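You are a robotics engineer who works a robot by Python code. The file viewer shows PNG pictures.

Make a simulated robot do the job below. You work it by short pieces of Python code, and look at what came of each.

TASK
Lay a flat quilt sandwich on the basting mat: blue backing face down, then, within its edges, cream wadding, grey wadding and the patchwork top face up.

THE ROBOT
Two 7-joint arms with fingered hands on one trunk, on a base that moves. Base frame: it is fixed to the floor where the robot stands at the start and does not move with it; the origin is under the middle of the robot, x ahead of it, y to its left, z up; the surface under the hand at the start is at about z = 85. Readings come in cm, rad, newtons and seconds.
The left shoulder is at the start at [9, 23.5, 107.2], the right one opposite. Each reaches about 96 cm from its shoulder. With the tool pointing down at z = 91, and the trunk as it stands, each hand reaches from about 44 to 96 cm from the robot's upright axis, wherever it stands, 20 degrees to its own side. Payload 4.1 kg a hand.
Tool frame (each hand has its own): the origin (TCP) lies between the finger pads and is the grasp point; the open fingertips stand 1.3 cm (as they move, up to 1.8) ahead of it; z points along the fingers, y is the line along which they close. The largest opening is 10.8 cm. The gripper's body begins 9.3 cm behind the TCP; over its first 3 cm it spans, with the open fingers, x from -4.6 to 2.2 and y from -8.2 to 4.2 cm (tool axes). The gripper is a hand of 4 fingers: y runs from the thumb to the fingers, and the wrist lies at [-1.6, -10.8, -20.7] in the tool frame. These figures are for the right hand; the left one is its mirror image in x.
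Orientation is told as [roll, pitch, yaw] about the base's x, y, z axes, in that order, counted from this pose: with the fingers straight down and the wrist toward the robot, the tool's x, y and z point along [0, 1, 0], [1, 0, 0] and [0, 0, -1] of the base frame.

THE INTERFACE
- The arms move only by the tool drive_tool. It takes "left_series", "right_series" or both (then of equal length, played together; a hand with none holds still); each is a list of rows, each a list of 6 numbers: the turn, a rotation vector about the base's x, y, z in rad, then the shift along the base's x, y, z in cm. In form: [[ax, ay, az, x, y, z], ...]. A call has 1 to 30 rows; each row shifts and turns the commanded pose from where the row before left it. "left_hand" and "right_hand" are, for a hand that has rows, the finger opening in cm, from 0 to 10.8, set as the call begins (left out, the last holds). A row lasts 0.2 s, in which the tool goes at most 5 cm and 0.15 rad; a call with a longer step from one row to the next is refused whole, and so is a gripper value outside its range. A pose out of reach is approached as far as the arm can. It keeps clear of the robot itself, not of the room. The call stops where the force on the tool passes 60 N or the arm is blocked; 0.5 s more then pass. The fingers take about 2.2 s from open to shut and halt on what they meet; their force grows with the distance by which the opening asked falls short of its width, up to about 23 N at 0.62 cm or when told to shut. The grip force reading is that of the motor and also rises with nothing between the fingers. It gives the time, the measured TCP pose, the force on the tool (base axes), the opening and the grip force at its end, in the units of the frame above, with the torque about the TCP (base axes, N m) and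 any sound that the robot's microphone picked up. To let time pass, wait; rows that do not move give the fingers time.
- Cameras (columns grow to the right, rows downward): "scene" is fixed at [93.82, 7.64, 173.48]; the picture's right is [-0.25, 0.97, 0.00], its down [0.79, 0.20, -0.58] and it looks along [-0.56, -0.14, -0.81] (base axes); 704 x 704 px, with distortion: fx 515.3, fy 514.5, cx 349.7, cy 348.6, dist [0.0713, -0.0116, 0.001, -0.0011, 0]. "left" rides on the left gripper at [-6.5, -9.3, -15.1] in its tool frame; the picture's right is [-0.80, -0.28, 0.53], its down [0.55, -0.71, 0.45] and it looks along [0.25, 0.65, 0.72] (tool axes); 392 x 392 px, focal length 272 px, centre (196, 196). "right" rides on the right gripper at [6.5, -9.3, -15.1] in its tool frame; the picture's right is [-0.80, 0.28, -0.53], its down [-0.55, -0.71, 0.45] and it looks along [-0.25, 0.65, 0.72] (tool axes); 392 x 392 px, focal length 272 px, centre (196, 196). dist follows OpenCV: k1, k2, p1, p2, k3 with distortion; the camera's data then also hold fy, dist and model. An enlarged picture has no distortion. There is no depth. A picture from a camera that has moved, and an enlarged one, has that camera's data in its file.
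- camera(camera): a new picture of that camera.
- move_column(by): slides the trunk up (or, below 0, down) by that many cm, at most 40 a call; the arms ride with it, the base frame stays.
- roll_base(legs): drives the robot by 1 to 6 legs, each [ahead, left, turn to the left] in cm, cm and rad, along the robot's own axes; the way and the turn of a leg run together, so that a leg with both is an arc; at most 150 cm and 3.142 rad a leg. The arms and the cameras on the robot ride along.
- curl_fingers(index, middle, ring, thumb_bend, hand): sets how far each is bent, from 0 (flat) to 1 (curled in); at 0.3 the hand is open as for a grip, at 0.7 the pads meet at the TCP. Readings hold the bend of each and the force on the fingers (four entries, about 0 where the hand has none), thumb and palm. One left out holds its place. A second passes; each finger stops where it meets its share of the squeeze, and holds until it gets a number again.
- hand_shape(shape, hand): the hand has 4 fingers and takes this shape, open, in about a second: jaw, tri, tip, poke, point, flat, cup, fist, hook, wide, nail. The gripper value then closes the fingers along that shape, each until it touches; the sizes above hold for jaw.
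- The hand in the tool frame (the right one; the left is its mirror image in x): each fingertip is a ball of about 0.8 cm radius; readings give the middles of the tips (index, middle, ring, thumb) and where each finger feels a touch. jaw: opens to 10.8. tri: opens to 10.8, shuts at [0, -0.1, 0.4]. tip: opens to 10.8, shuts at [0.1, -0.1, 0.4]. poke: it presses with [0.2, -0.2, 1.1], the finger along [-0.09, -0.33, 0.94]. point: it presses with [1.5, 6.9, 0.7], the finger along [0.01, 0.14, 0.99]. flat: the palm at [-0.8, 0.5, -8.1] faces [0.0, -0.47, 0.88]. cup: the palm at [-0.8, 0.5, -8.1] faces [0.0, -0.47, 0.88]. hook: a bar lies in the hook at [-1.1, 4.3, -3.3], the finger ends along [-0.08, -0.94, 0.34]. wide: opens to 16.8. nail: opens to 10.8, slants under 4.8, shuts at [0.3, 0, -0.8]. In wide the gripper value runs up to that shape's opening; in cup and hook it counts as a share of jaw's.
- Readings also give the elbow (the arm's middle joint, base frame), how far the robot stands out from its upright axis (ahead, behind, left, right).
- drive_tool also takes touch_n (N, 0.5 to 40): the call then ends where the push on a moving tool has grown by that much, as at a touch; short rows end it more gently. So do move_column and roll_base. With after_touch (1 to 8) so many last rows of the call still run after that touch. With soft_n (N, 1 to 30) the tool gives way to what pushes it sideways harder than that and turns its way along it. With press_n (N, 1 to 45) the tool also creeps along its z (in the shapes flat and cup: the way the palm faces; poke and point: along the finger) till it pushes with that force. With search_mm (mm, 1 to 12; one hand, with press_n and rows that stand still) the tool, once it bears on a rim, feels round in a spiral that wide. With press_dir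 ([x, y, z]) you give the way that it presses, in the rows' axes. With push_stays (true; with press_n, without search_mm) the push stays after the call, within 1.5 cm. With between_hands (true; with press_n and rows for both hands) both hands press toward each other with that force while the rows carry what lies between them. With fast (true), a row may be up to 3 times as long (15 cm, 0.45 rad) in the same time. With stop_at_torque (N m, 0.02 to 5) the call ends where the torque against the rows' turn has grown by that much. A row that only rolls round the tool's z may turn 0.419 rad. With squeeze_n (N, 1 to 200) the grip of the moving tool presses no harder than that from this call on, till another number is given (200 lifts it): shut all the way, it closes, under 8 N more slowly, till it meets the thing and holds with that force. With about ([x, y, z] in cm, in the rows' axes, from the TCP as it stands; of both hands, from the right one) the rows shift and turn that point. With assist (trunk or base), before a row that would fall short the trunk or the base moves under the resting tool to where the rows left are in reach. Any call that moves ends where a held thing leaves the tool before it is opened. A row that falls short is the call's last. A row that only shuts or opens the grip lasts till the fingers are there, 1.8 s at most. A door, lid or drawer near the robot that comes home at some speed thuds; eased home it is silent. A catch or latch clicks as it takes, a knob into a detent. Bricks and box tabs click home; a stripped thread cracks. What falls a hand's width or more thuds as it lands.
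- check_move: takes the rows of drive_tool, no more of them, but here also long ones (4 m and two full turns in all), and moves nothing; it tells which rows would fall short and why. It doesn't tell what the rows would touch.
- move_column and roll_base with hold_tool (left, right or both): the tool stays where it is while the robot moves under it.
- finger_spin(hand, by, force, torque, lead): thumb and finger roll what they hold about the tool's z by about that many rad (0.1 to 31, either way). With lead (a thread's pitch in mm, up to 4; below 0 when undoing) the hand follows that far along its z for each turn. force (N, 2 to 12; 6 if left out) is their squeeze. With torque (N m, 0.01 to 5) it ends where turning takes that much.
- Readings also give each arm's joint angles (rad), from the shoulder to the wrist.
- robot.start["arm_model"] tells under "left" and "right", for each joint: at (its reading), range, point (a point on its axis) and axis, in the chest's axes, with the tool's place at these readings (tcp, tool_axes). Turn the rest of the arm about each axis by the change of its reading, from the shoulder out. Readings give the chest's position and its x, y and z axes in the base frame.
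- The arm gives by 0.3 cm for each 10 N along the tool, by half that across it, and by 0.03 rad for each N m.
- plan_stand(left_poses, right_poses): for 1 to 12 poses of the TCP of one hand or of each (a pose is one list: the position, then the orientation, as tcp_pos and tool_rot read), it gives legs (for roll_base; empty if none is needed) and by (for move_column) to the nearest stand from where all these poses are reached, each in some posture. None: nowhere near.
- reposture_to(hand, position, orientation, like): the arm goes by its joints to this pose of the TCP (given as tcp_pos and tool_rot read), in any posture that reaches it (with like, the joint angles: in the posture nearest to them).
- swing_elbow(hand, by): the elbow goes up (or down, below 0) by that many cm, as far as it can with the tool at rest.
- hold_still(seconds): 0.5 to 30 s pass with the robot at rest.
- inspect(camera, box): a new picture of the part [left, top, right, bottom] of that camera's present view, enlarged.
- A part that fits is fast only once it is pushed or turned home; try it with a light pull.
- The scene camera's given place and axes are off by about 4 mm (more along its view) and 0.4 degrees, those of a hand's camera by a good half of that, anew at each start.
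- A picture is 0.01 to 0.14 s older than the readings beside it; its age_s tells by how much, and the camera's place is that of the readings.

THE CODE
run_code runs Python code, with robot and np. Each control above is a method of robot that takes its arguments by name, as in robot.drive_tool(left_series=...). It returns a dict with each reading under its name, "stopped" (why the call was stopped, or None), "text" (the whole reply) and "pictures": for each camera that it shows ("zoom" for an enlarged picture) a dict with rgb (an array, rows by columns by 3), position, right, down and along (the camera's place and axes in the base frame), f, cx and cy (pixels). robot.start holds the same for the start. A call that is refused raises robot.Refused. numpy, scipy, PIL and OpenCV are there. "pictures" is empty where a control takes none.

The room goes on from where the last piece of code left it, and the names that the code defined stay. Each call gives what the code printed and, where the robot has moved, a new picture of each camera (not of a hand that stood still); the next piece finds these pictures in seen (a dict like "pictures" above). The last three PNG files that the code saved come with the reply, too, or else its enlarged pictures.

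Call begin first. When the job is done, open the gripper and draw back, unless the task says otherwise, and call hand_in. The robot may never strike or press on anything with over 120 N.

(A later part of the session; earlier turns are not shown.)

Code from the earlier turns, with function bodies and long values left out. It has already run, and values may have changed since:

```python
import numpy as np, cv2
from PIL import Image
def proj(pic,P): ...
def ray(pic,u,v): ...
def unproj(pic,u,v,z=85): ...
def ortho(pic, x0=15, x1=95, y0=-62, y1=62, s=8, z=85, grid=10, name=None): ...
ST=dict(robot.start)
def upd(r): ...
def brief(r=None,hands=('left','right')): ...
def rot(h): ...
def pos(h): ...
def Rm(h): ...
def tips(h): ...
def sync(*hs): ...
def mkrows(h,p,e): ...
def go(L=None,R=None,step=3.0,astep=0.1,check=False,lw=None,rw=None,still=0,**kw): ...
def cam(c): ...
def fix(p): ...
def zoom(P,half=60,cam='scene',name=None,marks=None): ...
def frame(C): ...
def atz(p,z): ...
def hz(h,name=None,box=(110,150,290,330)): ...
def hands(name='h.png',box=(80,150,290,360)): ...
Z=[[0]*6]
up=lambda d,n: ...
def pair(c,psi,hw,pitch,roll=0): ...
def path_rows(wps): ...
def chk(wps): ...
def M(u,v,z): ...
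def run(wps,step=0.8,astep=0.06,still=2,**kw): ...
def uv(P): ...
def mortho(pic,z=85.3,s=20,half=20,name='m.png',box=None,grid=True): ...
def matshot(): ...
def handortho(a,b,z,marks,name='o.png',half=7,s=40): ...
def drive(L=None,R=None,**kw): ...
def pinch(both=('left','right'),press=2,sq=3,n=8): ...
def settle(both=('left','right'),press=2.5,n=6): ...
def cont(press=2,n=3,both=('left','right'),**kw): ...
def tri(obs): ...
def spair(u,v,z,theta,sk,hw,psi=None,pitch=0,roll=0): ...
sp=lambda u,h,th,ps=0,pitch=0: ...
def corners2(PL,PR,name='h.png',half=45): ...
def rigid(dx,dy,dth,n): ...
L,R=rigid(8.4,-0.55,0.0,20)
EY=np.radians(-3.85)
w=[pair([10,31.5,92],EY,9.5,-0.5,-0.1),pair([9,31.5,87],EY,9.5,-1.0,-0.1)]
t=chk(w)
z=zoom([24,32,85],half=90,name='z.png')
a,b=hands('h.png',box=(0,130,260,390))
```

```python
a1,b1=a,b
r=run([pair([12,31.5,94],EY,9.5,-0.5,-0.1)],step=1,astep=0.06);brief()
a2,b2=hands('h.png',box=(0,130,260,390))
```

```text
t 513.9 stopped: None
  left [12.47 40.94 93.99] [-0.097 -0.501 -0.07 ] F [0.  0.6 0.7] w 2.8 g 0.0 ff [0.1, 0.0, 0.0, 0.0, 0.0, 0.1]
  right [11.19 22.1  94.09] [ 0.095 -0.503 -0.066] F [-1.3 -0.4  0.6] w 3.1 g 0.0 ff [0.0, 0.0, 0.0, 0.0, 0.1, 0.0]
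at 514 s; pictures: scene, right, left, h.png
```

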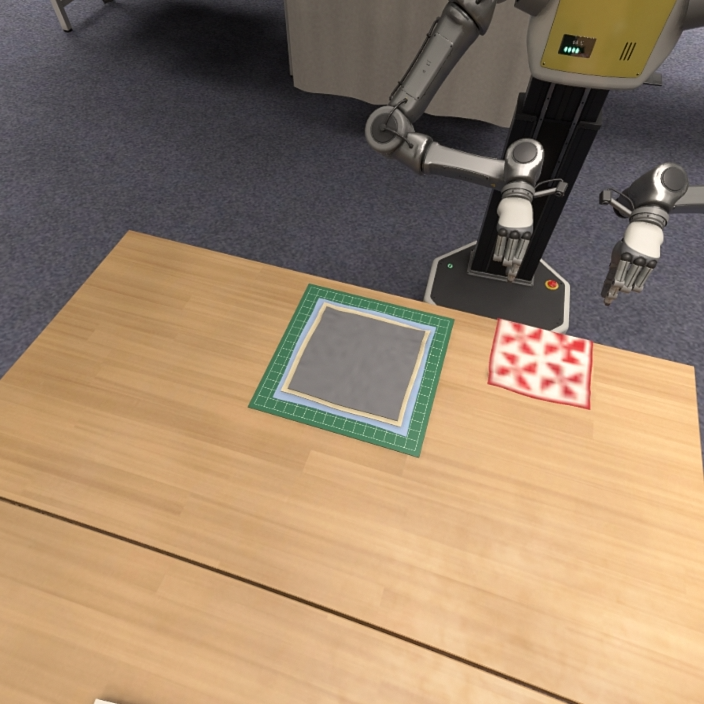

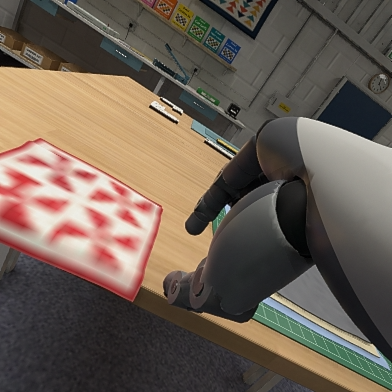

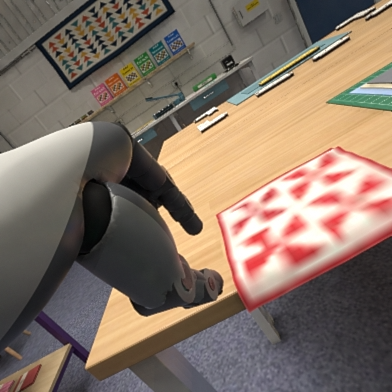

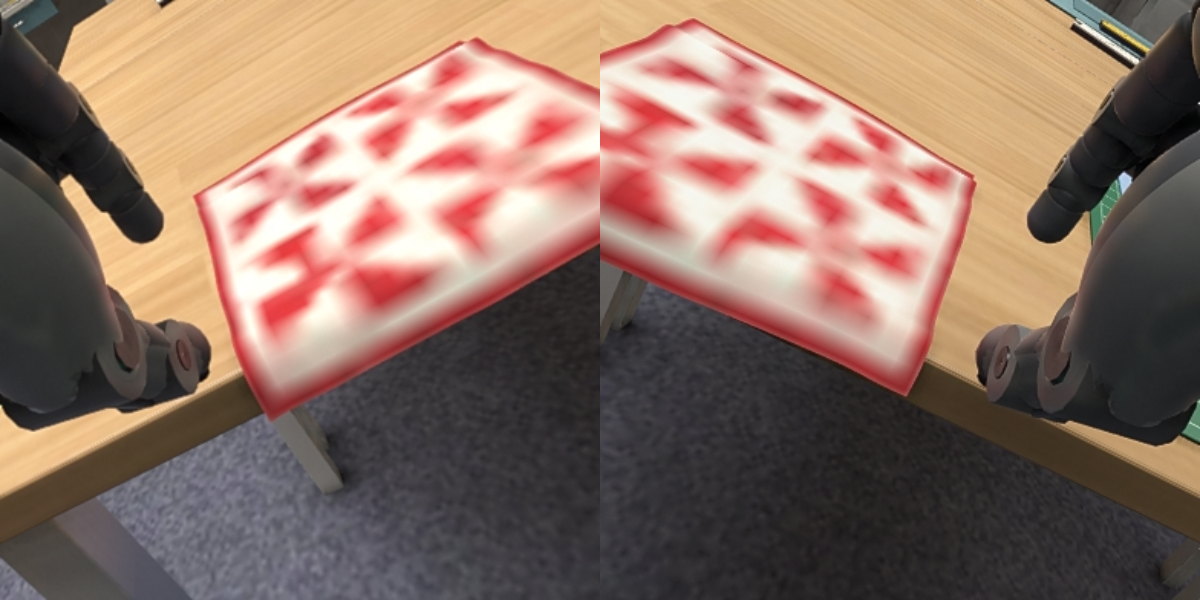

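```python
k=392/600
XL,e=tri([(a1,212*k,347*k),(a2,272*k,420*k)]);print(XL.round(2),e)
XR,e=tri([(b1,355*k,313*k),(b2,307*k,396*k)]);print(XR.round(2),e)
for p in[(0,497),(120,433),(235,374)]: print('L edge',unproj(a2,p[0]*k,p[1]*k,85).round(2))
for p in[(330,360),(450,425),(590,497)]: print('R edge',unproj(b2,p[0]*k,p[1]*k,85).round(2))
for p in[(0,178),(170,214),(560,311),(703,344)]: print('S edge',unproj(z,*p,85).round(2))
for p in[(142,470),(535,568)]: print('far',unproj(z,*p,85.1).round(2))
```

```text
[16.45 41.44 83.37] [0.05, 0.05]
[15.04 22.16 84.07] [0.1, 0.1]
L edge [18.62 54.24 85.  ]
L edge [18.36 47.69 85.  ]
L edge [18.   41.84 85.  ]
R edge [16.38 21.74 85.  ]
R edge [15.77 15.8  85.  ]
R edge [15.21  8.29 85.  ]
S edge [16.66 11.89 85.  ]
S edge [16.93 21.44 85.  ]
S edge [18.54 42.42 85.  ]
S edge [18.92 49.76 85.  ]
far [34.27 21.52 85.1 ]
far [35.21 40.85 85.1 ]
at 514 s; pictures: none, as the robot has not moved
```

```python
ey=np.array([-np.sin(EY),np.cos(EY),0]);ex=np.array([np.cos(EY),np.sin(EY),0])
r=run([pair([14,31.5,95],EY,9.0,0,-0.14)],step=1,astep=0.08)
r=upd(robot.roll_base(legs=[[8,0,0]]));sync();print(ST['robot x, y, heading'])
eL=[-0.14,0,EY];eR=[0.14,0,EY]
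pL=np.array([29.8,39.2,0]);pR=np.array([29.4,23.3,0])   # right index lands on the far-right ridge
r=run([dict(L=(atz(pL,90),eL),R=(atz(pR,90),eR))],step=1.2,left_hand=3,right_hand=3);r=run([dict(L=(atz(pL,86.6),eL),R=(atz(pR,86.6),eR))],step=0.5)
r=drive(Z*8,Z*8,press_n=3.5);brief()
L,R=rigid(4.5,-0.3,0.0,12)
r=drive(L+Z*2,R+Z*2,press_n=3);brief()
r=drive(up(0.15,4)+up(0.8,4),up(0.15,4)+up(0.8,4))
r=run([pair([22,31.5,96],EY,12,-0.4,-0.1)],step=1.5,astep=0.08)
z=zoom([28,32,85],half=90,name='z.png')
a,b=hands('h.png',box=(0,130,260,390))
ortho(z,12,45,15,48,s=22,z=85.1,grid=5,name='o.png')
```

```text
[-41.87, 30.46, -0.013]
t 524.3 stopped: None
  left [29.55 39.19 86.38] [-0.142  0.001 -0.064] F [0.3 0.9 4.5] w 2.88 g 0.0 ff [0.0, 0.0, 0.0, 0.0, 0.1, 0.0]
  right [29.28 23.44 86.31] [ 0.136  0.001 -0.063] F [0.  0.1 2.1] w 2.94 g 0.1 ff [0.0, 0.1, 0.0, 0.0, 0.0, 0.0]
t 527.5 stopped: None
  left [34.17 38.92 86.38] [-0.142  0.001 -0.064] F [-0.2 -0.1  2.5] w 3.09 g 0.1 ff [0.0, 0.0, 0.0, 0.1, 0.0, 0.0]
  right [33.86 23.04 86.39] [ 0.136  0.001 -0.063] F [-0.3 -0.3  2.2] w 3.0 g 0.2 ff [0.1, 0.1, 0.1, 0.1, 0.0, 0.0]
at 532 s; pictures: scene, right, left, z.png, h.png, o.png
```

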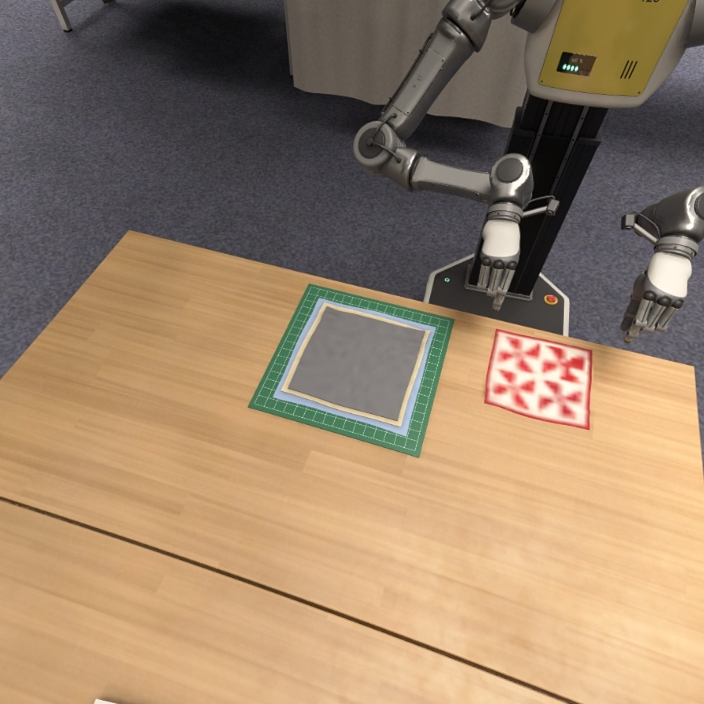

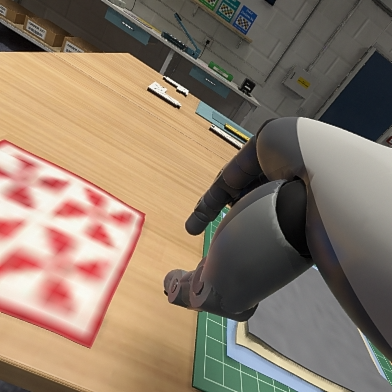

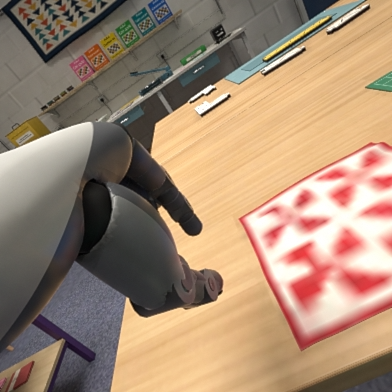

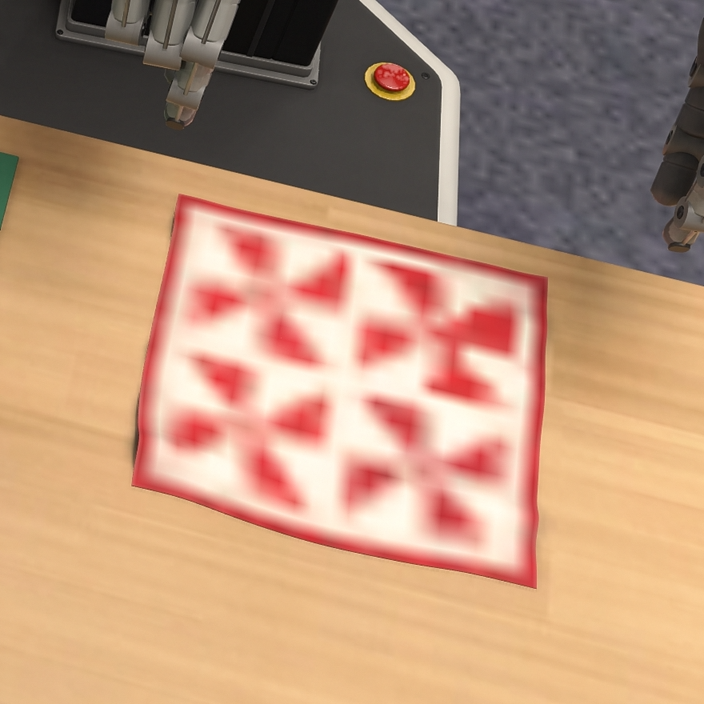

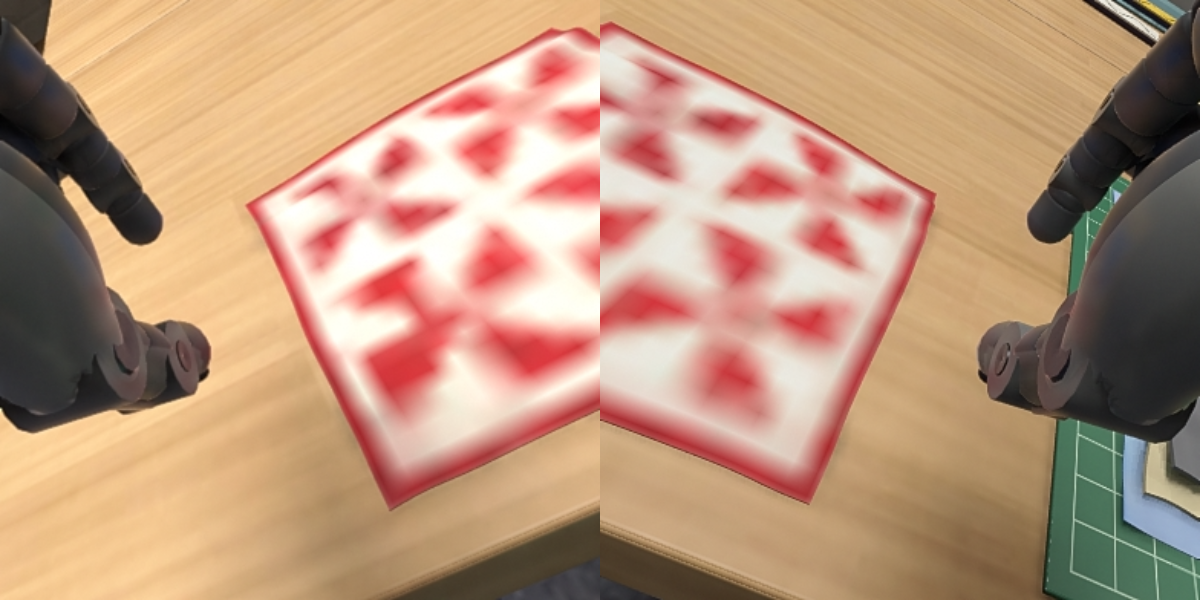

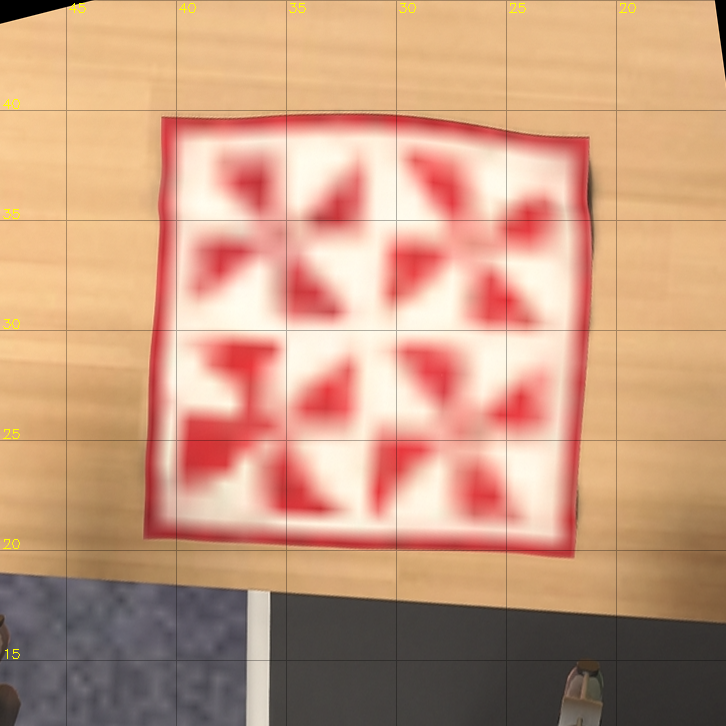

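```python
def pat(pL,pR,press=3.5,zc=86.55,lift=True,zh=88.5,n=8):
    mk=lambda zz:{k:(atz(p,zz),e) for k,p,e in(('L',pL,eL),('R',pR,eR)) if p is not None}
    r=run([mk(zh)],step=1.3,astep=0.08,still=0)
    if r['stopped']: return r
    r=run([mk(zc)],step=0.5)
    l=lambda rows:rows if pL is not None else None;rr=lambda rows:rows if pR is not None else None
    r=drive(l(Z*n),rr(Z*n),press_n=press);print([(h,float(pos(h)[2]),r.get(h+'_mean force')) for h in('left','right')])
    if lift: r=drive(l(up(0.2,2)+up(0.6,3)),rr(up(0.2,2)+up(0.6,3)))
    return r
r=run([dict(L=([25,37,91],eL),R=([33,21,91],eR))],step=1.3,astep=0.08)
pat([24.9,35.3,0],[34.0,22.2,0])
r=run([dict(L=([28,44,90],eL))],step=1.3)
pat([34.0,39.8,0],[24.4,27.5,0])
r=run([dict(R=([24.2,22.9,89],eR))],step=1.3)
r=pat([25.2,39.8,0],[24.2,22.9,0],lift=False)
if not r['stopped']:
    L,R=rigid(-5.8,0.4,-0.02,16)
    r=drive(L+Z*2,R+Z*2,press_n=2.5);brief()
hands('h0.png',box=(0,130,260,390))
r=drive(up(0.15,4)+up(0.8,4),up(0.15,4)+up(0.8,4))
r=run([pair([12,31.5,94],EY,9.5,-0.5,-0.1)],step=1,astep=0.06);brief()
z=zoom([24,32,85],half=90,name='z.png')
a2,b2=hands('h.png',box=(0,130,260,390))
```

```text
[('left', 86.26, [-0.36, 0.54, 3.45]), ('right', 86.35, [0.22, -0.12, 3.15])]
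[('left', 86.37, [-0.52, 0.46, 3.28]), ('right', 86.39, [-0.12, 0.12, 3.39])]
[('left', 86.42, [-0.21, 0.45, 3.37]), ('right', 86.44, [-0.23, -0.15, 3.06])]
t 562.2 stopped: None
  left [19.71 40.02 86.35] [-0.134 -0.002 -0.085] F [-0.5  0.9  3.9] w 2.79 g 0.0 ff [0.0, 0.0, 0.0, 0.0, 0.0, 0.0]
  right [18.09 23.43 86.36] [ 0.14  -0.004 -0.085] F [-0.4 -0.4  2.3] w 3.04 g 0.1 ff [0.1, 0.0, 0.1, 0.0, 0.0, 0.0]
t 566.9 stopped: None
  left [12.75 41.06 93.99] [-0.102 -0.501 -0.071] F [ 0.7 -0.4  0. ] w 2.65 g 0.2 ff [0.1, 0.0, 0.0, 0.0, 0.0, 0.0]
  right [11.36 21.9  94.05] [ 0.099 -0.493 -0.07 ] F [-0.2 -0.2  0.1] w 3.01 g 0.0 ff [0.1, 0.0, 0.0, 0.1, 0.1, 0.0]
at 567 s; pictures: scene, right, left, h0.png, z.png, h.png
```

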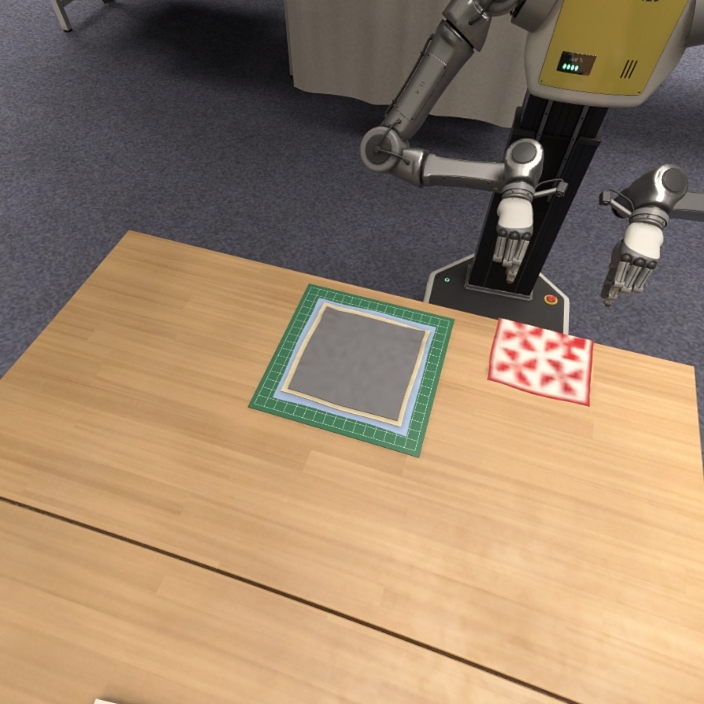

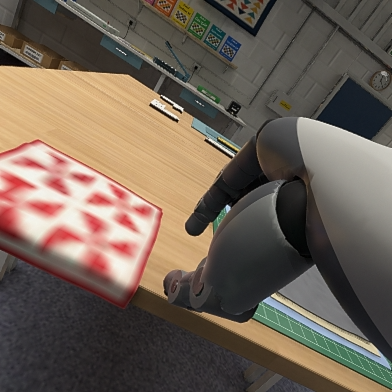

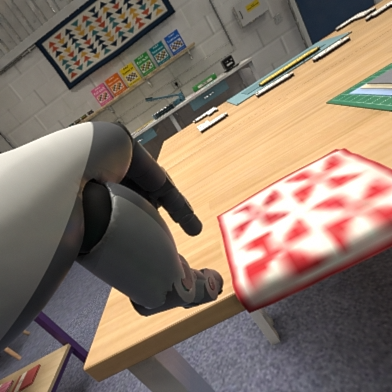

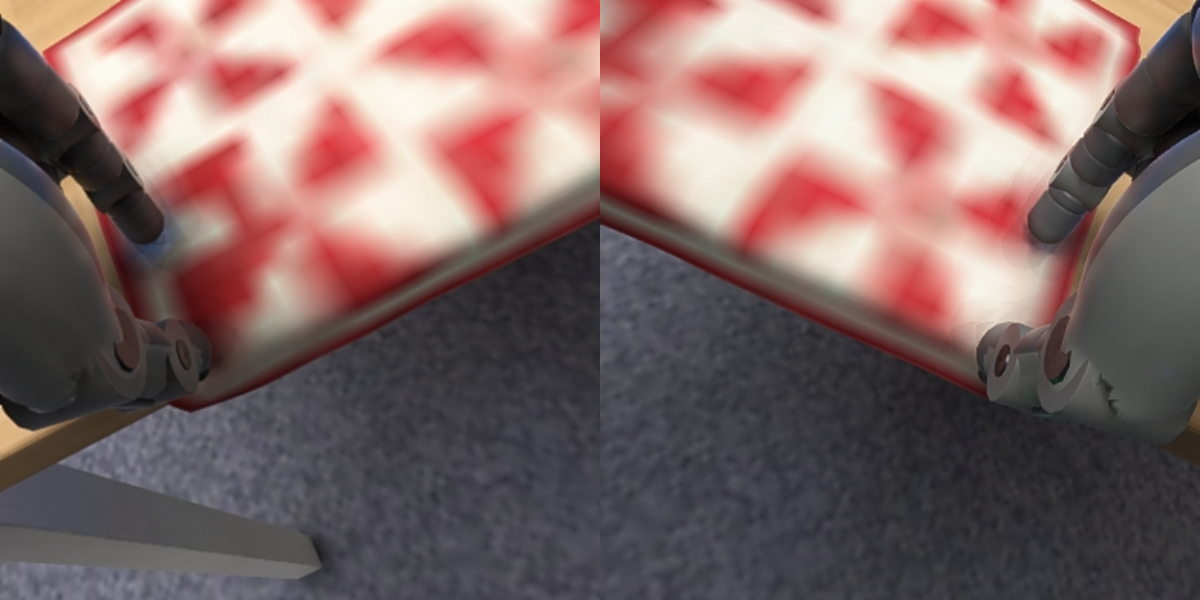

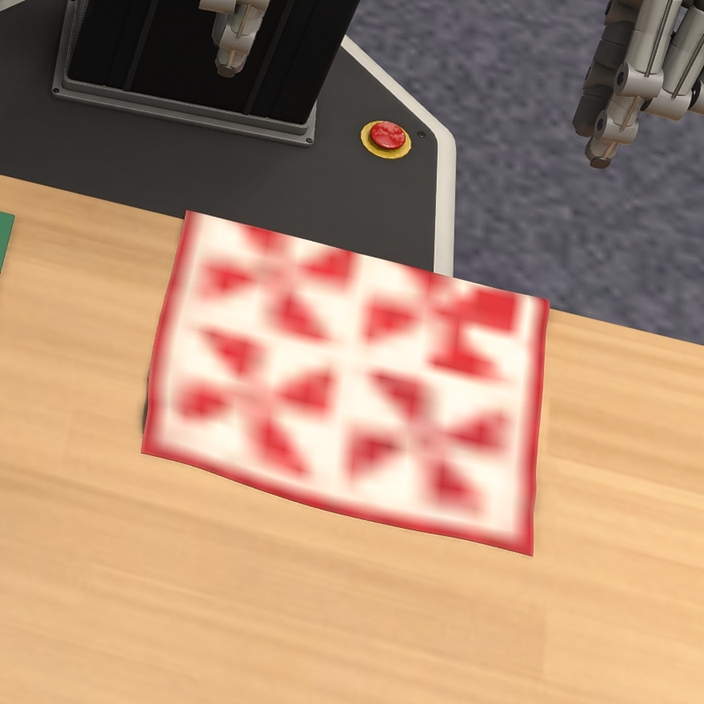

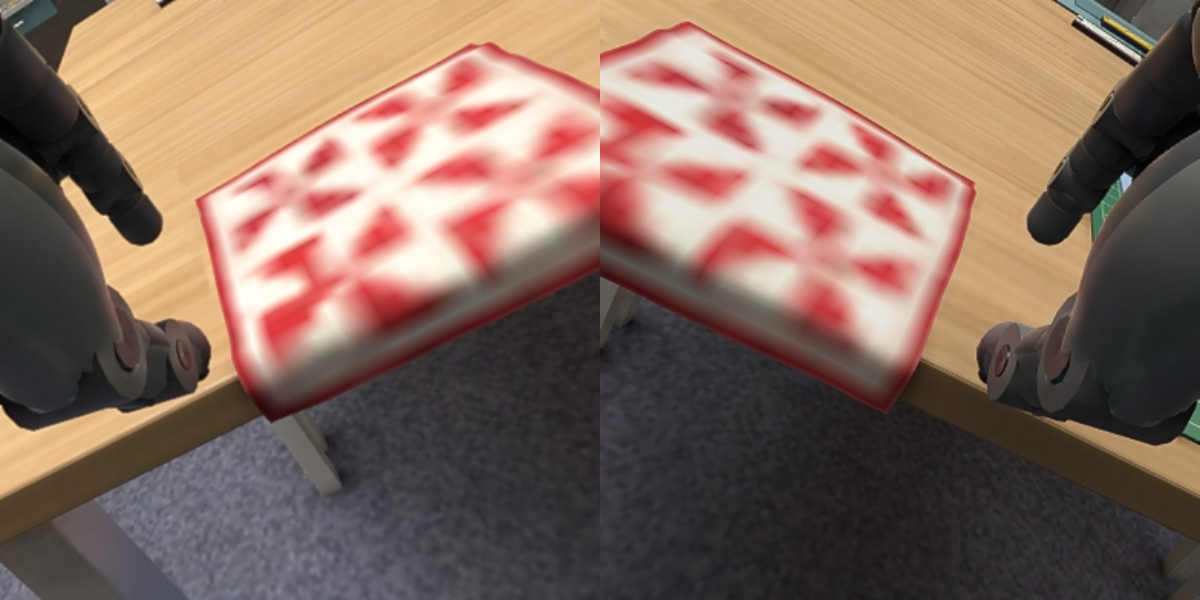

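```python
w=[pair([10,31.5,86],EY,9.5,-1.0,-0.1)]
t=chk(w);print(t[:60])
r=run(w,step=1,astep=0.06);brief();print(ST['left_elbow'],ST['right_elbow'])
a1,b1=hands('h.png',box=(0,130,260,390))
```

```text
every row is in reach
left fingertips at the last pose, as n
t 569.2 stopped: None
  left [10.78 41.08 85.96] [-0.096 -0.999 -0.067] F [-0.1  0.3  0.5] w 2.65 g 0.1 ff [0.0, 0.1, 0.0, 0.1, 0.1, 0.0]
  right [ 9.31 22.   86.01] [ 0.101 -0.996 -0.068] F [0.2 0.1 0.8] w 3.01 g 0.0 ff [0.0, 0.0, 0.1, 0.0, 0.0, 0.0]
[-29.57, 73.49, 95.31] [-23.38, -11.15, 95.51]
at 569 s; pictures: scene, right, left, h.png
```

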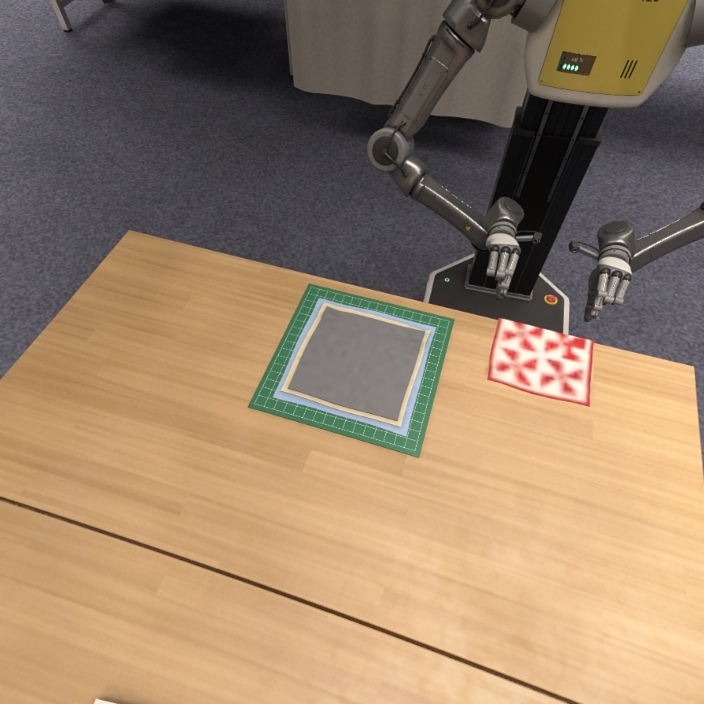

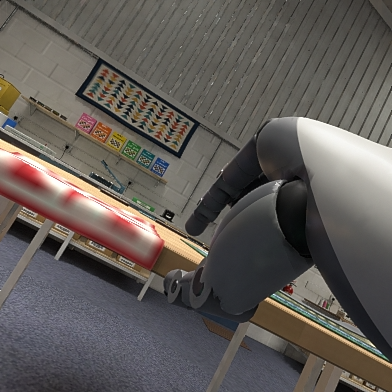

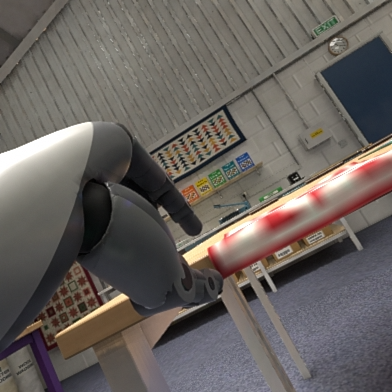

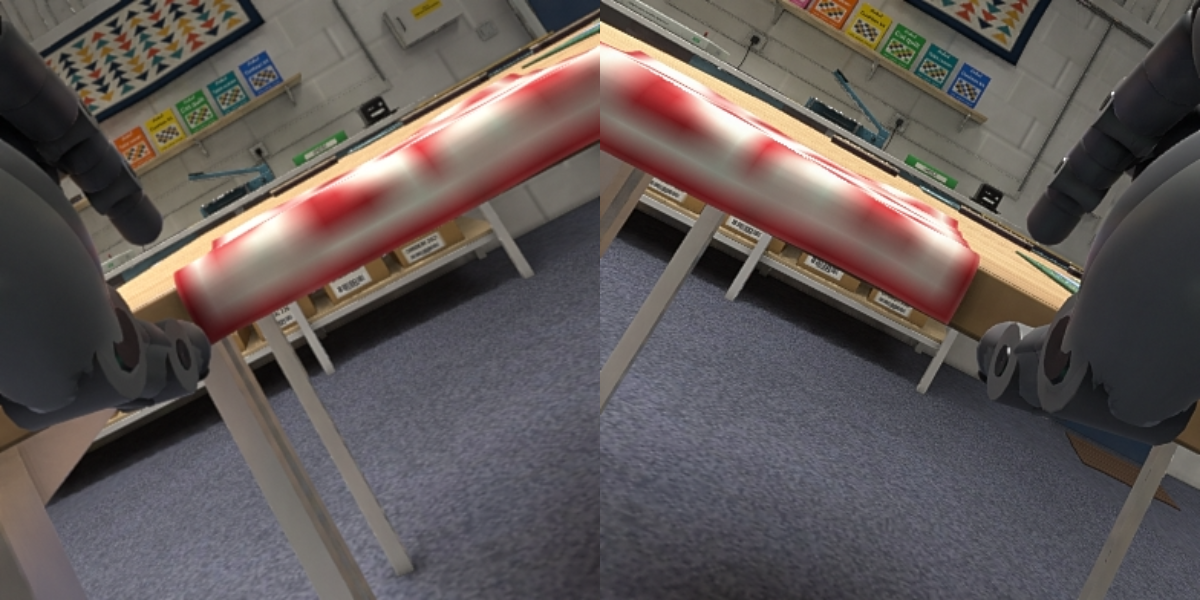

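```python
XL,e=tri([(a1,212*k,344*k),(a2,271*k,422*k)]);print(XL.round(2),e)
XR,e=tri([(b1,347*k,325*k),(b2,288*k,411*k)]);print(XR.round(2),e)
def onplane(pic,u,v,p0,n):
    d=ray(pic,u,v);p=np.asarray(pic['position']);return p+d*((np.asarray(p0)-p)@n)/(d@n)
for pic,p in[(a2,(235,374)),(a2,(120,433)),(b2,(330,360)),(b2,(450,425))]:
    X=unproj(pic,p[0]*k,p[1]*k,85);print('top edge',X.round(2),(X@ex).round(2))
for pic,p in[(a2,(245,420)),(b2,(320,408)),(a1,(20,442)),(b1,(370,335))]:
    print('lower edge',onplane(pic,p[0]*k,p[1]*k,[17,30,85],ex).round(2))
print('corners along ex',XL@ex,XR@ex,'ey',XL@ey,XR@ey)
print(tips('left').round(2),tips('right').round(2))
```

```text
[17.3  41.61 82.48] [0.13, 0.13]
[15.47 22.37 82.51] [0.05, 0.05]
top edge [18.01 41.93 85.  ] 15.15
top edge [18.35 47.73 85.  ] 15.1
top edge [16.39 21.82 85.  ] 14.89
top edge [15.74 15.93 85.  ] 14.63
lower edge [17.86 42.75 82.71]
lower edge [16.39 20.94 82.37]
lower edge [18.41 50.95 82.47]
lower edge [16.41 21.17 82.4 ]
corners along ex 14.464507586899753 13.930896116710512 ey 42.67579297285145 23.353462157241978
[[12.4  40.93 87.59]
 [ 6.46 42.91 88.35]
 [ 5.83 44.73 88.31]
 [ 9.76 41.17 83.88]] [[10.82 21.96 87.52]
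 [ 4.81 20.8  88.41]
 [ 3.86 19.03 88.44]
 [ 8.29 21.99 83.89]]
at 569 s; pictures: none, as the robot has not moved
```

```python
r=run([pair([11,31.5,93],EY,9,-0.5,-0.1),pair([22,31.5,93],EY,8.3,0,-0.14)],step=1.2,astep=0.08)
r=pat([25.0,39.5,0],[23.8,23.3,0],press=2.5,lift=False)
L,R=rigid(0.85,-0.06,0.0,6)
r=drive(L+Z*2,R+Z*2,press_n=2.5);brief()
r=drive(up(0.15,4)+up(0.8,4),up(0.15,4)+up(0.8,4))
r=run([pair([12,31.5,94],EY,9.5,-0.5,-0.1)],step=1,astep=0.06)
a2,b2=hands('h0.png',box=(0,130,260,390))
r=run([pair([10,31.5,86],EY,9.5,-1.0,-0.1)],step=1,astep=0.06);brief()
a1,b1=hands('h.png',box=(0,130,260,390))
```

```text
[('left', 86.4, [-0.09, 0.58, 2.98]), ('right', 86.28, [0.04, 0.0, 1.64])]
t 579.8 stopped: None
  left [25.95 39.68 86.35] [-0.143 -0.002 -0.072] F [-0.6 -0.4  1.2] w 3.1 g 0.0 ff [0.0, 0.1, 0.0, 0.1, 0.0, 0.1]
  right [24.64 23.18 86.43] [ 0.142  0.001 -0.066] F [-0.8 -0.6  2.5] w 3.08 g 0.0 ff [0.0, 0.0, 0.0, 0.0, 0.0, 0.0]
t 587.8 stopped: None
  left [10.54 40.89 85.87] [-0.109 -1.    -0.052] F [ 1.1  0.2 -0.1] w 3.14 g 0.0 ff [0.0, 0.0, 0.0, 0.0, 0.0, 0.0]
  right [ 9.26 21.94 85.82] [ 0.108 -1.    -0.075] F [-0.3 -0.3  0. ] w 3.34 g 0.0 ff [0.0, 0.1, 0.1, 0.1, 0.0, 0.0]
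at 588 s; pictures: scene, right, left, h0.png, h.png
```

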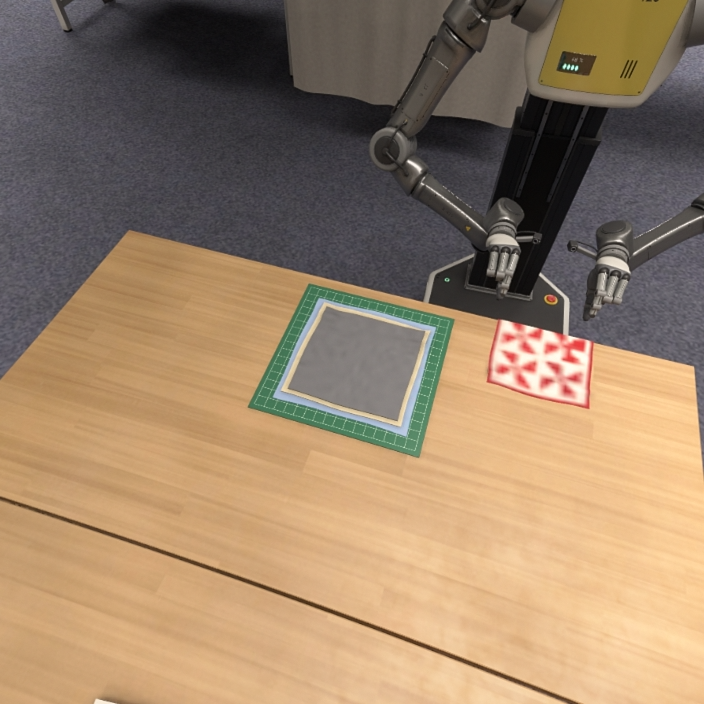

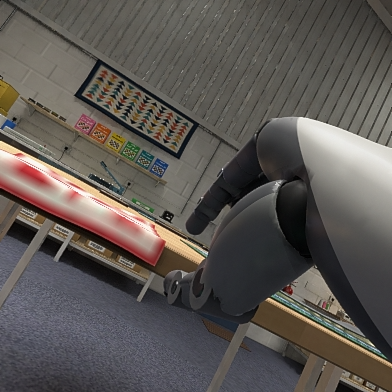

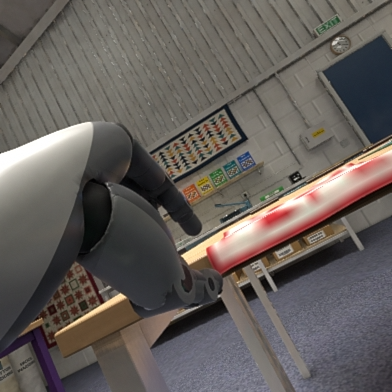

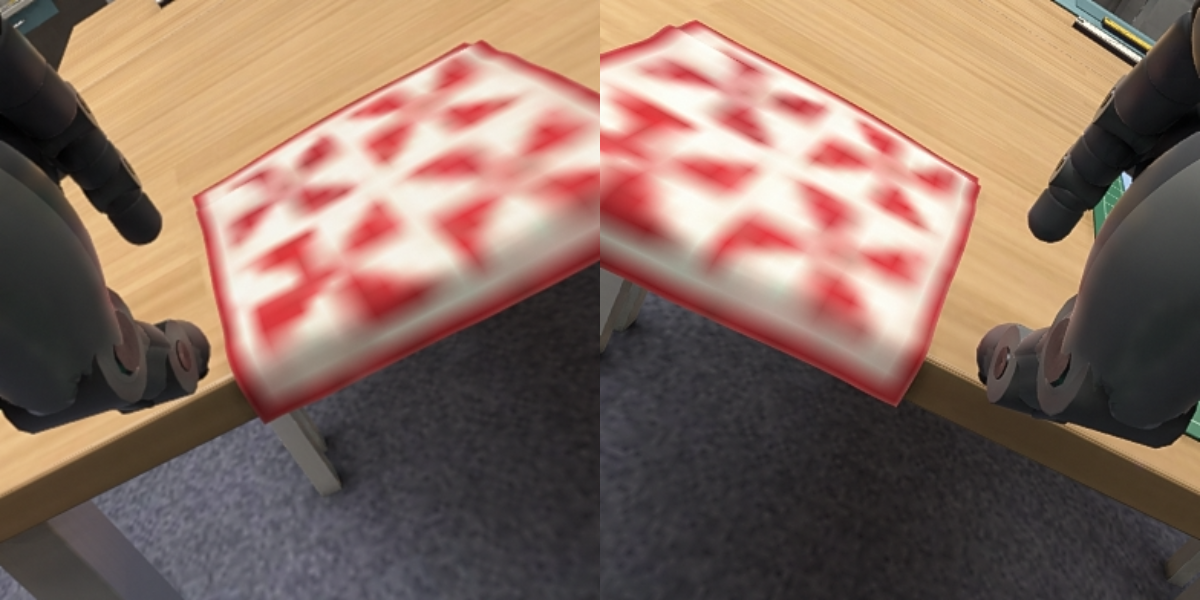

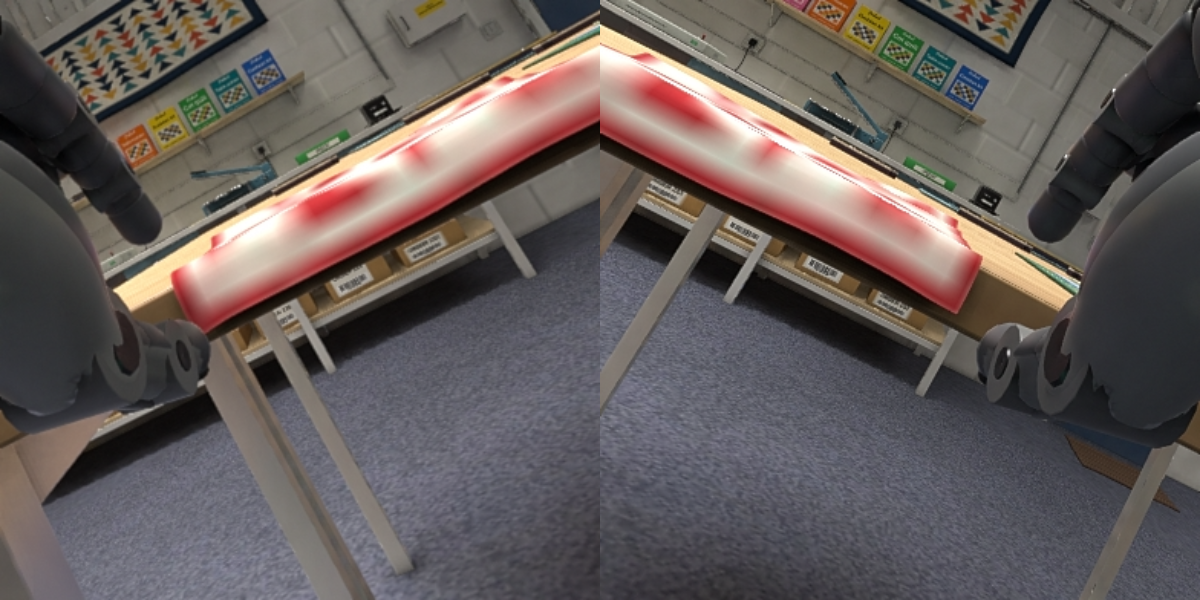

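```python
XL,e=tri([(a1,206*k,333*k),(a2,266*k,422*k)]);print(XL.round(2),e,XL@ex,XL@ey)
XR,e=tri([(b1,356*k,314*k),(b2,296*k,406*k)]);print(XR.round(2),e,XR@ex,XR@ey)
PIT=-1.2
def T(a,b,z): return a*ex+b*ey+np.array([0,0,z])
def EU(h,pitch=PIT,roll=0.0): return [(-roll if h=='left' else roll),pitch,EY]
w=[dict(L=(T(12.5,46.5,86.3),EU('left')),R=(T(12.5,19.5,86.3),EU('right')))]
t=chk(w);print(t)
if t.startswith('every'):
    r=run(w,step=0.8,astep=0.05,left_hand=4.5,right_hand=4.5,still=3);brief();print(ST['left_elbow'],ST['right_elbow'])
    FACE={}
    for h in('left','right'):
        rows=[np.r_[0,0,0,0.15*ex]]*26
        r=drive(rows if h=='left' else None,rows if h=='right' else None,touch_n=1.5)
        tp=tips(h);print(h,ST[h+'_contact_force'],ST[h+'_finger forces'],r.get(h+'_touch'),'thumb',tp[3]@ex,tp[3][2],'index',tp[0]@ex,tp[0][2],'tcp',pos(h)@ex)
        FACE[h]=tp[3]@ex
        rows=[np.r_[0,0,0,-0.5*ex]]*6
        drive(rows if h=='left' else None,rows if h=='right' else None)
```

```text
[17.05 41.41 83.05] [0.19, 0.19] 14.23611365168666 42.45882824231298
[15.42 22.4  83.01] [0.0, 0.0] 13.884867826917791 23.383319070234393
every row is in reach
left fingertips at the last pose, as now bent (base frame): [[16.8, 45.3, 88.1], [10.8, 46.7, 87.7], [10.0, 48.4, 87.6], [15.1, 45.5, 84.0]]
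right fingertips at the last pose, as now bent (base frame): [[15.0, 18.6, 88.2], [8.9, 18.0, 87.6], [7.8, 16.4, 87.6], [13.2, 18.6, 83.8]]
t 590.2 stopped: None
  left [15.66 45.32 86.16] [-0.016 -1.206 -0.049] F [-0.5  0.9 -0.5] w 4.38 g 0.0 ff [0.0, 0.0, 0.0, 0.0, 0.0, 0.1]
  right [13.75 18.74 86.21] [ 0.013 -1.197 -0.081] F [-0.1 -0.3  0.4] w 4.44 g 0.0 ff [0.0, 0.0, 0.0, 0.1, 0.0, 0.0]
[-27.81, 72.22, 94.94] [-22.51, -9.74, 95.58]
STOP stopped in row 18 (left hand): the force on the tool changed by as much as was asked; the commanded pose now lies on the row's line, as far along as the tool got
left [-0.5, 0.3, -0.2] [0.1, 0.0, 0.0, 0.1, 0.5, 0.0] [None, None, None, [0.32, -2.78, 1.06]] thumb 14.069524636025127 83.19540089862095 index 16.326931424923828 88.79029014046152 tcp 14.871291555781442
STOP stopped in row 19 (right hand): the force on the tool changed by as much as was asked; the commanded pose now lies on the row's line, as far along as the tool got
right [0.4, 0.0, -0.2] [0.0, 0.0, 0.0, 0.0, 0.4, 0.0] [None, None, None, [-0.27, -2.79, 0.95]] thumb 14.248426358097536 83.1880994539429 index 16.523343008082474 88.74211216187635 tcp 15.051643285139646
at 602 s; pictures: scene, right, left
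```

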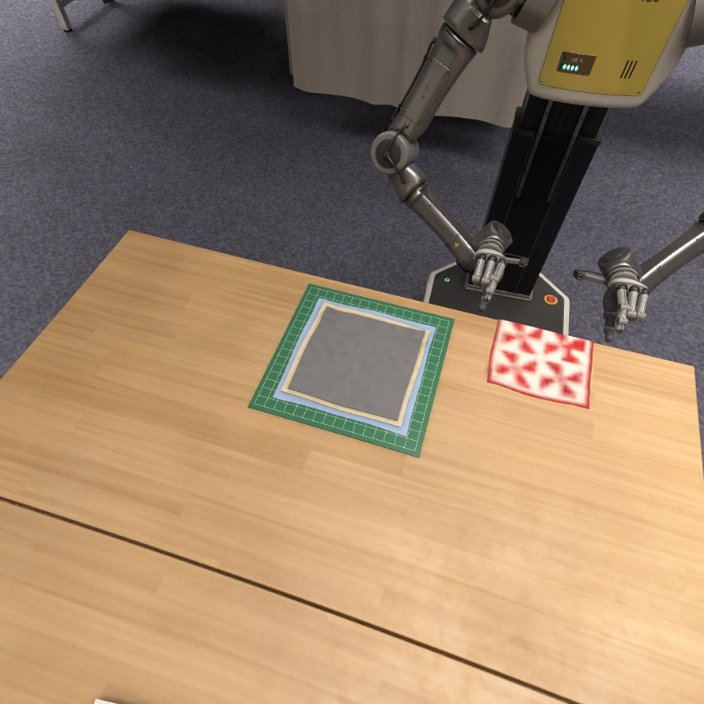

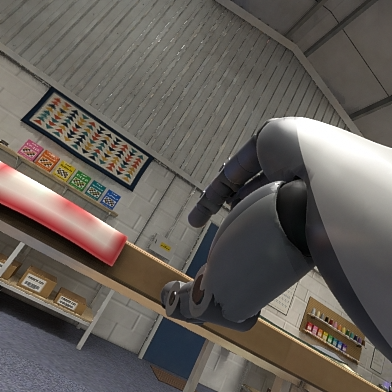

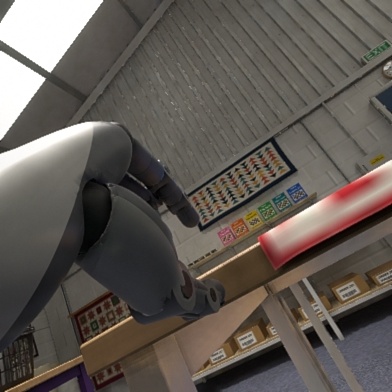

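```python
def lower_edge(pic):
    im=pic['rgb'].astype(float);red=(im[...,0]>1.9*im[...,1])&(im[...,0]>80)
    pts={}
    for u in range(im.shape[1]):
        vs=np.where(red[:,u])[0]
        if len(vs): pts[u]=vs.max()+0.5
    return pts
def trace(p1,p2,vs):
    e1=lower_edge(p1);e2=lower_edge(p2)
    for v in vs:
        A,Zz=np.meshgrid(np.arange(12.5,15.3,0.05),np.arange(82,85,0.05));P=A[...,None]*ex+v*ey+Zz[...,None]*np.array([0,0,1.])
        err=0
        for p,e in((p1,e1),(p2,e2)):
            q=proj(p,P);us=np.array(sorted(e));err=err+(np.interp(q[...,0],us,[e[u] for u in us])-q[...,1])**2
        i=np.unravel_index(err.argmin(),err.shape);print(v,round(A[i],2),round(Zz[i],2),round(err[i],2))
trace(a1,a2,[41.8,40.7,39,37,35,33,31]);print();trace(b1,b2,[24.2,25.2,27,29,31,33,35])
```

```text
41.8 14.15 83.15 0.31
40.7 14.0 83.2 0.2
39 14.0 83.2 0.05
37 14.0 83.2 0.01
35 14.0 83.2 0.22
33 14.0 83.2 0.1
31 13.85 83.4 0.05

24.2 13.8 83.1 0.05
25.2 13.7 83.15 0.08
27 13.8 83.2 0.02
29 13.75 83.2 0.16
31 13.8 83.1 0.06
33 13.85 82.95 0.08
35 13.9 82.9 0.17
at 602 s; pictures: none, as the robot has not moved
```

```python
r=robot.hold_still(seconds=0.5)
print(r['text'])
```

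```text
time_s: 602.1
left_tcp_pos: [15.1, 45.32, 86.28]
left_tool_rot: [-0.013, -1.201, -0.049]
left_contact_force: [0.3, -0.8, -0.8]
left_mean force: [0.27, -0.01, -0.34]
left_torque: [0.01, -0.02, -0.03]
left_width: 4.52
left_gripper_force: 0.0
left_shape: tip
left_bend: [0.53, 0.93, 0.95, 0.54]
left_finger forces: [0.0, 0.0, 0.0, 0.0, 0.0, 0.1]
left_fingertips: [[-0.01, 2.94, 0.43], [1.05, -0.39, -5.14], [2.76, -0.83, -5.92], [0.27, -3.05, 0.33]]
left_joint angles: [0.105, 0.56, -0.887, 1.517, -1.803, -0.988, 2.325]
left_elbow: [-28.31, 72.34, 95.04]
right_tcp_pos: [13.21, 18.62, 86.21]
right_tool_rot: [0.013, -1.197, -0.081]
right_contact_force: [-0.1, -0.3, -0.1]
right_mean force: [0.23, -0.08, 0.01]
right_torque: [0.0, 0.0, 0.01]
right_width: 4.49
right_gripper_force: 0.0
right_shape: tip
right_bend: [0.53, 0.93, 0.95, 0.54]
right_finger forces: [0.0, 0.1, 0.1, 0.0, 0.0, 0.0]
right_fingertips: [[-0.03, 2.96, 0.42], [-0.99, -0.38, -5.13], [-2.74, -0.81, -6.02], [-0.28, -3.04, 0.33]]
right_joint angles: [0.288, 0.529, -1.237, 1.503, -1.515, -1.358, 2.128]
right_elbow: [-22.92, -9.81, 95.36]
trunk travel left (down, up): [-78.7, 15.3]
robot x, y, heading: [-41.89, 30.46, -0.013]
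stands out: [59.3, 28.9, 50.6, 47.9]
chest position: [-41.62, 30.53, 128.11]
chest axes: [[0.9999, -0.01, -0.0024], [0.01, 0.9999, -0.0002], [0.0024, 0.0002, 1.0]]
stops so far: 2, the hardest at 102 N
at 602 s; pictures: scene
```

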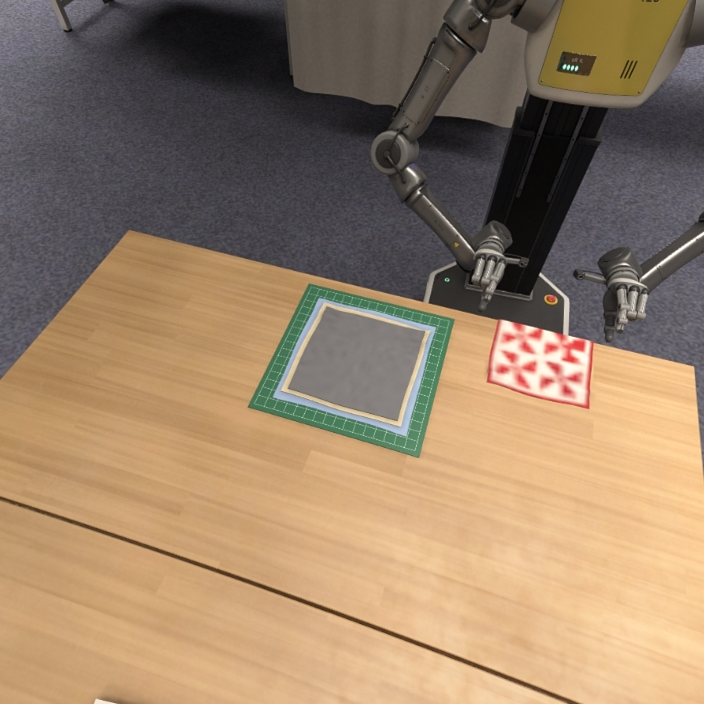

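```python
a=robot.camera(camera='left')['pictures']['left'];b=robot.camera(camera='right')['pictures']['right']
Image.fromarray(np.hstack([cv2.resize(a['rgb'],(700,700)),cv2.resize(b['rgb'],(700,700))])).save('h.png')
z=fix(robot.inspect(camera='scene',box=[460,250,660,450])['pictures']['zoom']);Image.fromarray(z['rgb']).save('z.png')
print(ex,ey,EY,PIT)
for h in('left','right'):
    t=tips(h);print(h,np.round(np.c_[t@ex,t@ey,t[:,2]],2))
```

```text
[ 0.99774325 -0.06714462  0.        ] [0.06714462 0.99774325 0.        ] -0.06719517620178168 -1.2
left [[13.47 46.25 88.87]
 [ 7.07 47.27 87.76]
 [ 6.17 48.97 87.62]
 [11.22 46.49 83.31]]
right [[13.37 19.43 88.82]
 [ 6.98 18.48 87.74]
 [ 5.99 16.74 87.65]
 [11.1  19.21 83.27]]
at 602 s; pictures: h.png, z.png
```

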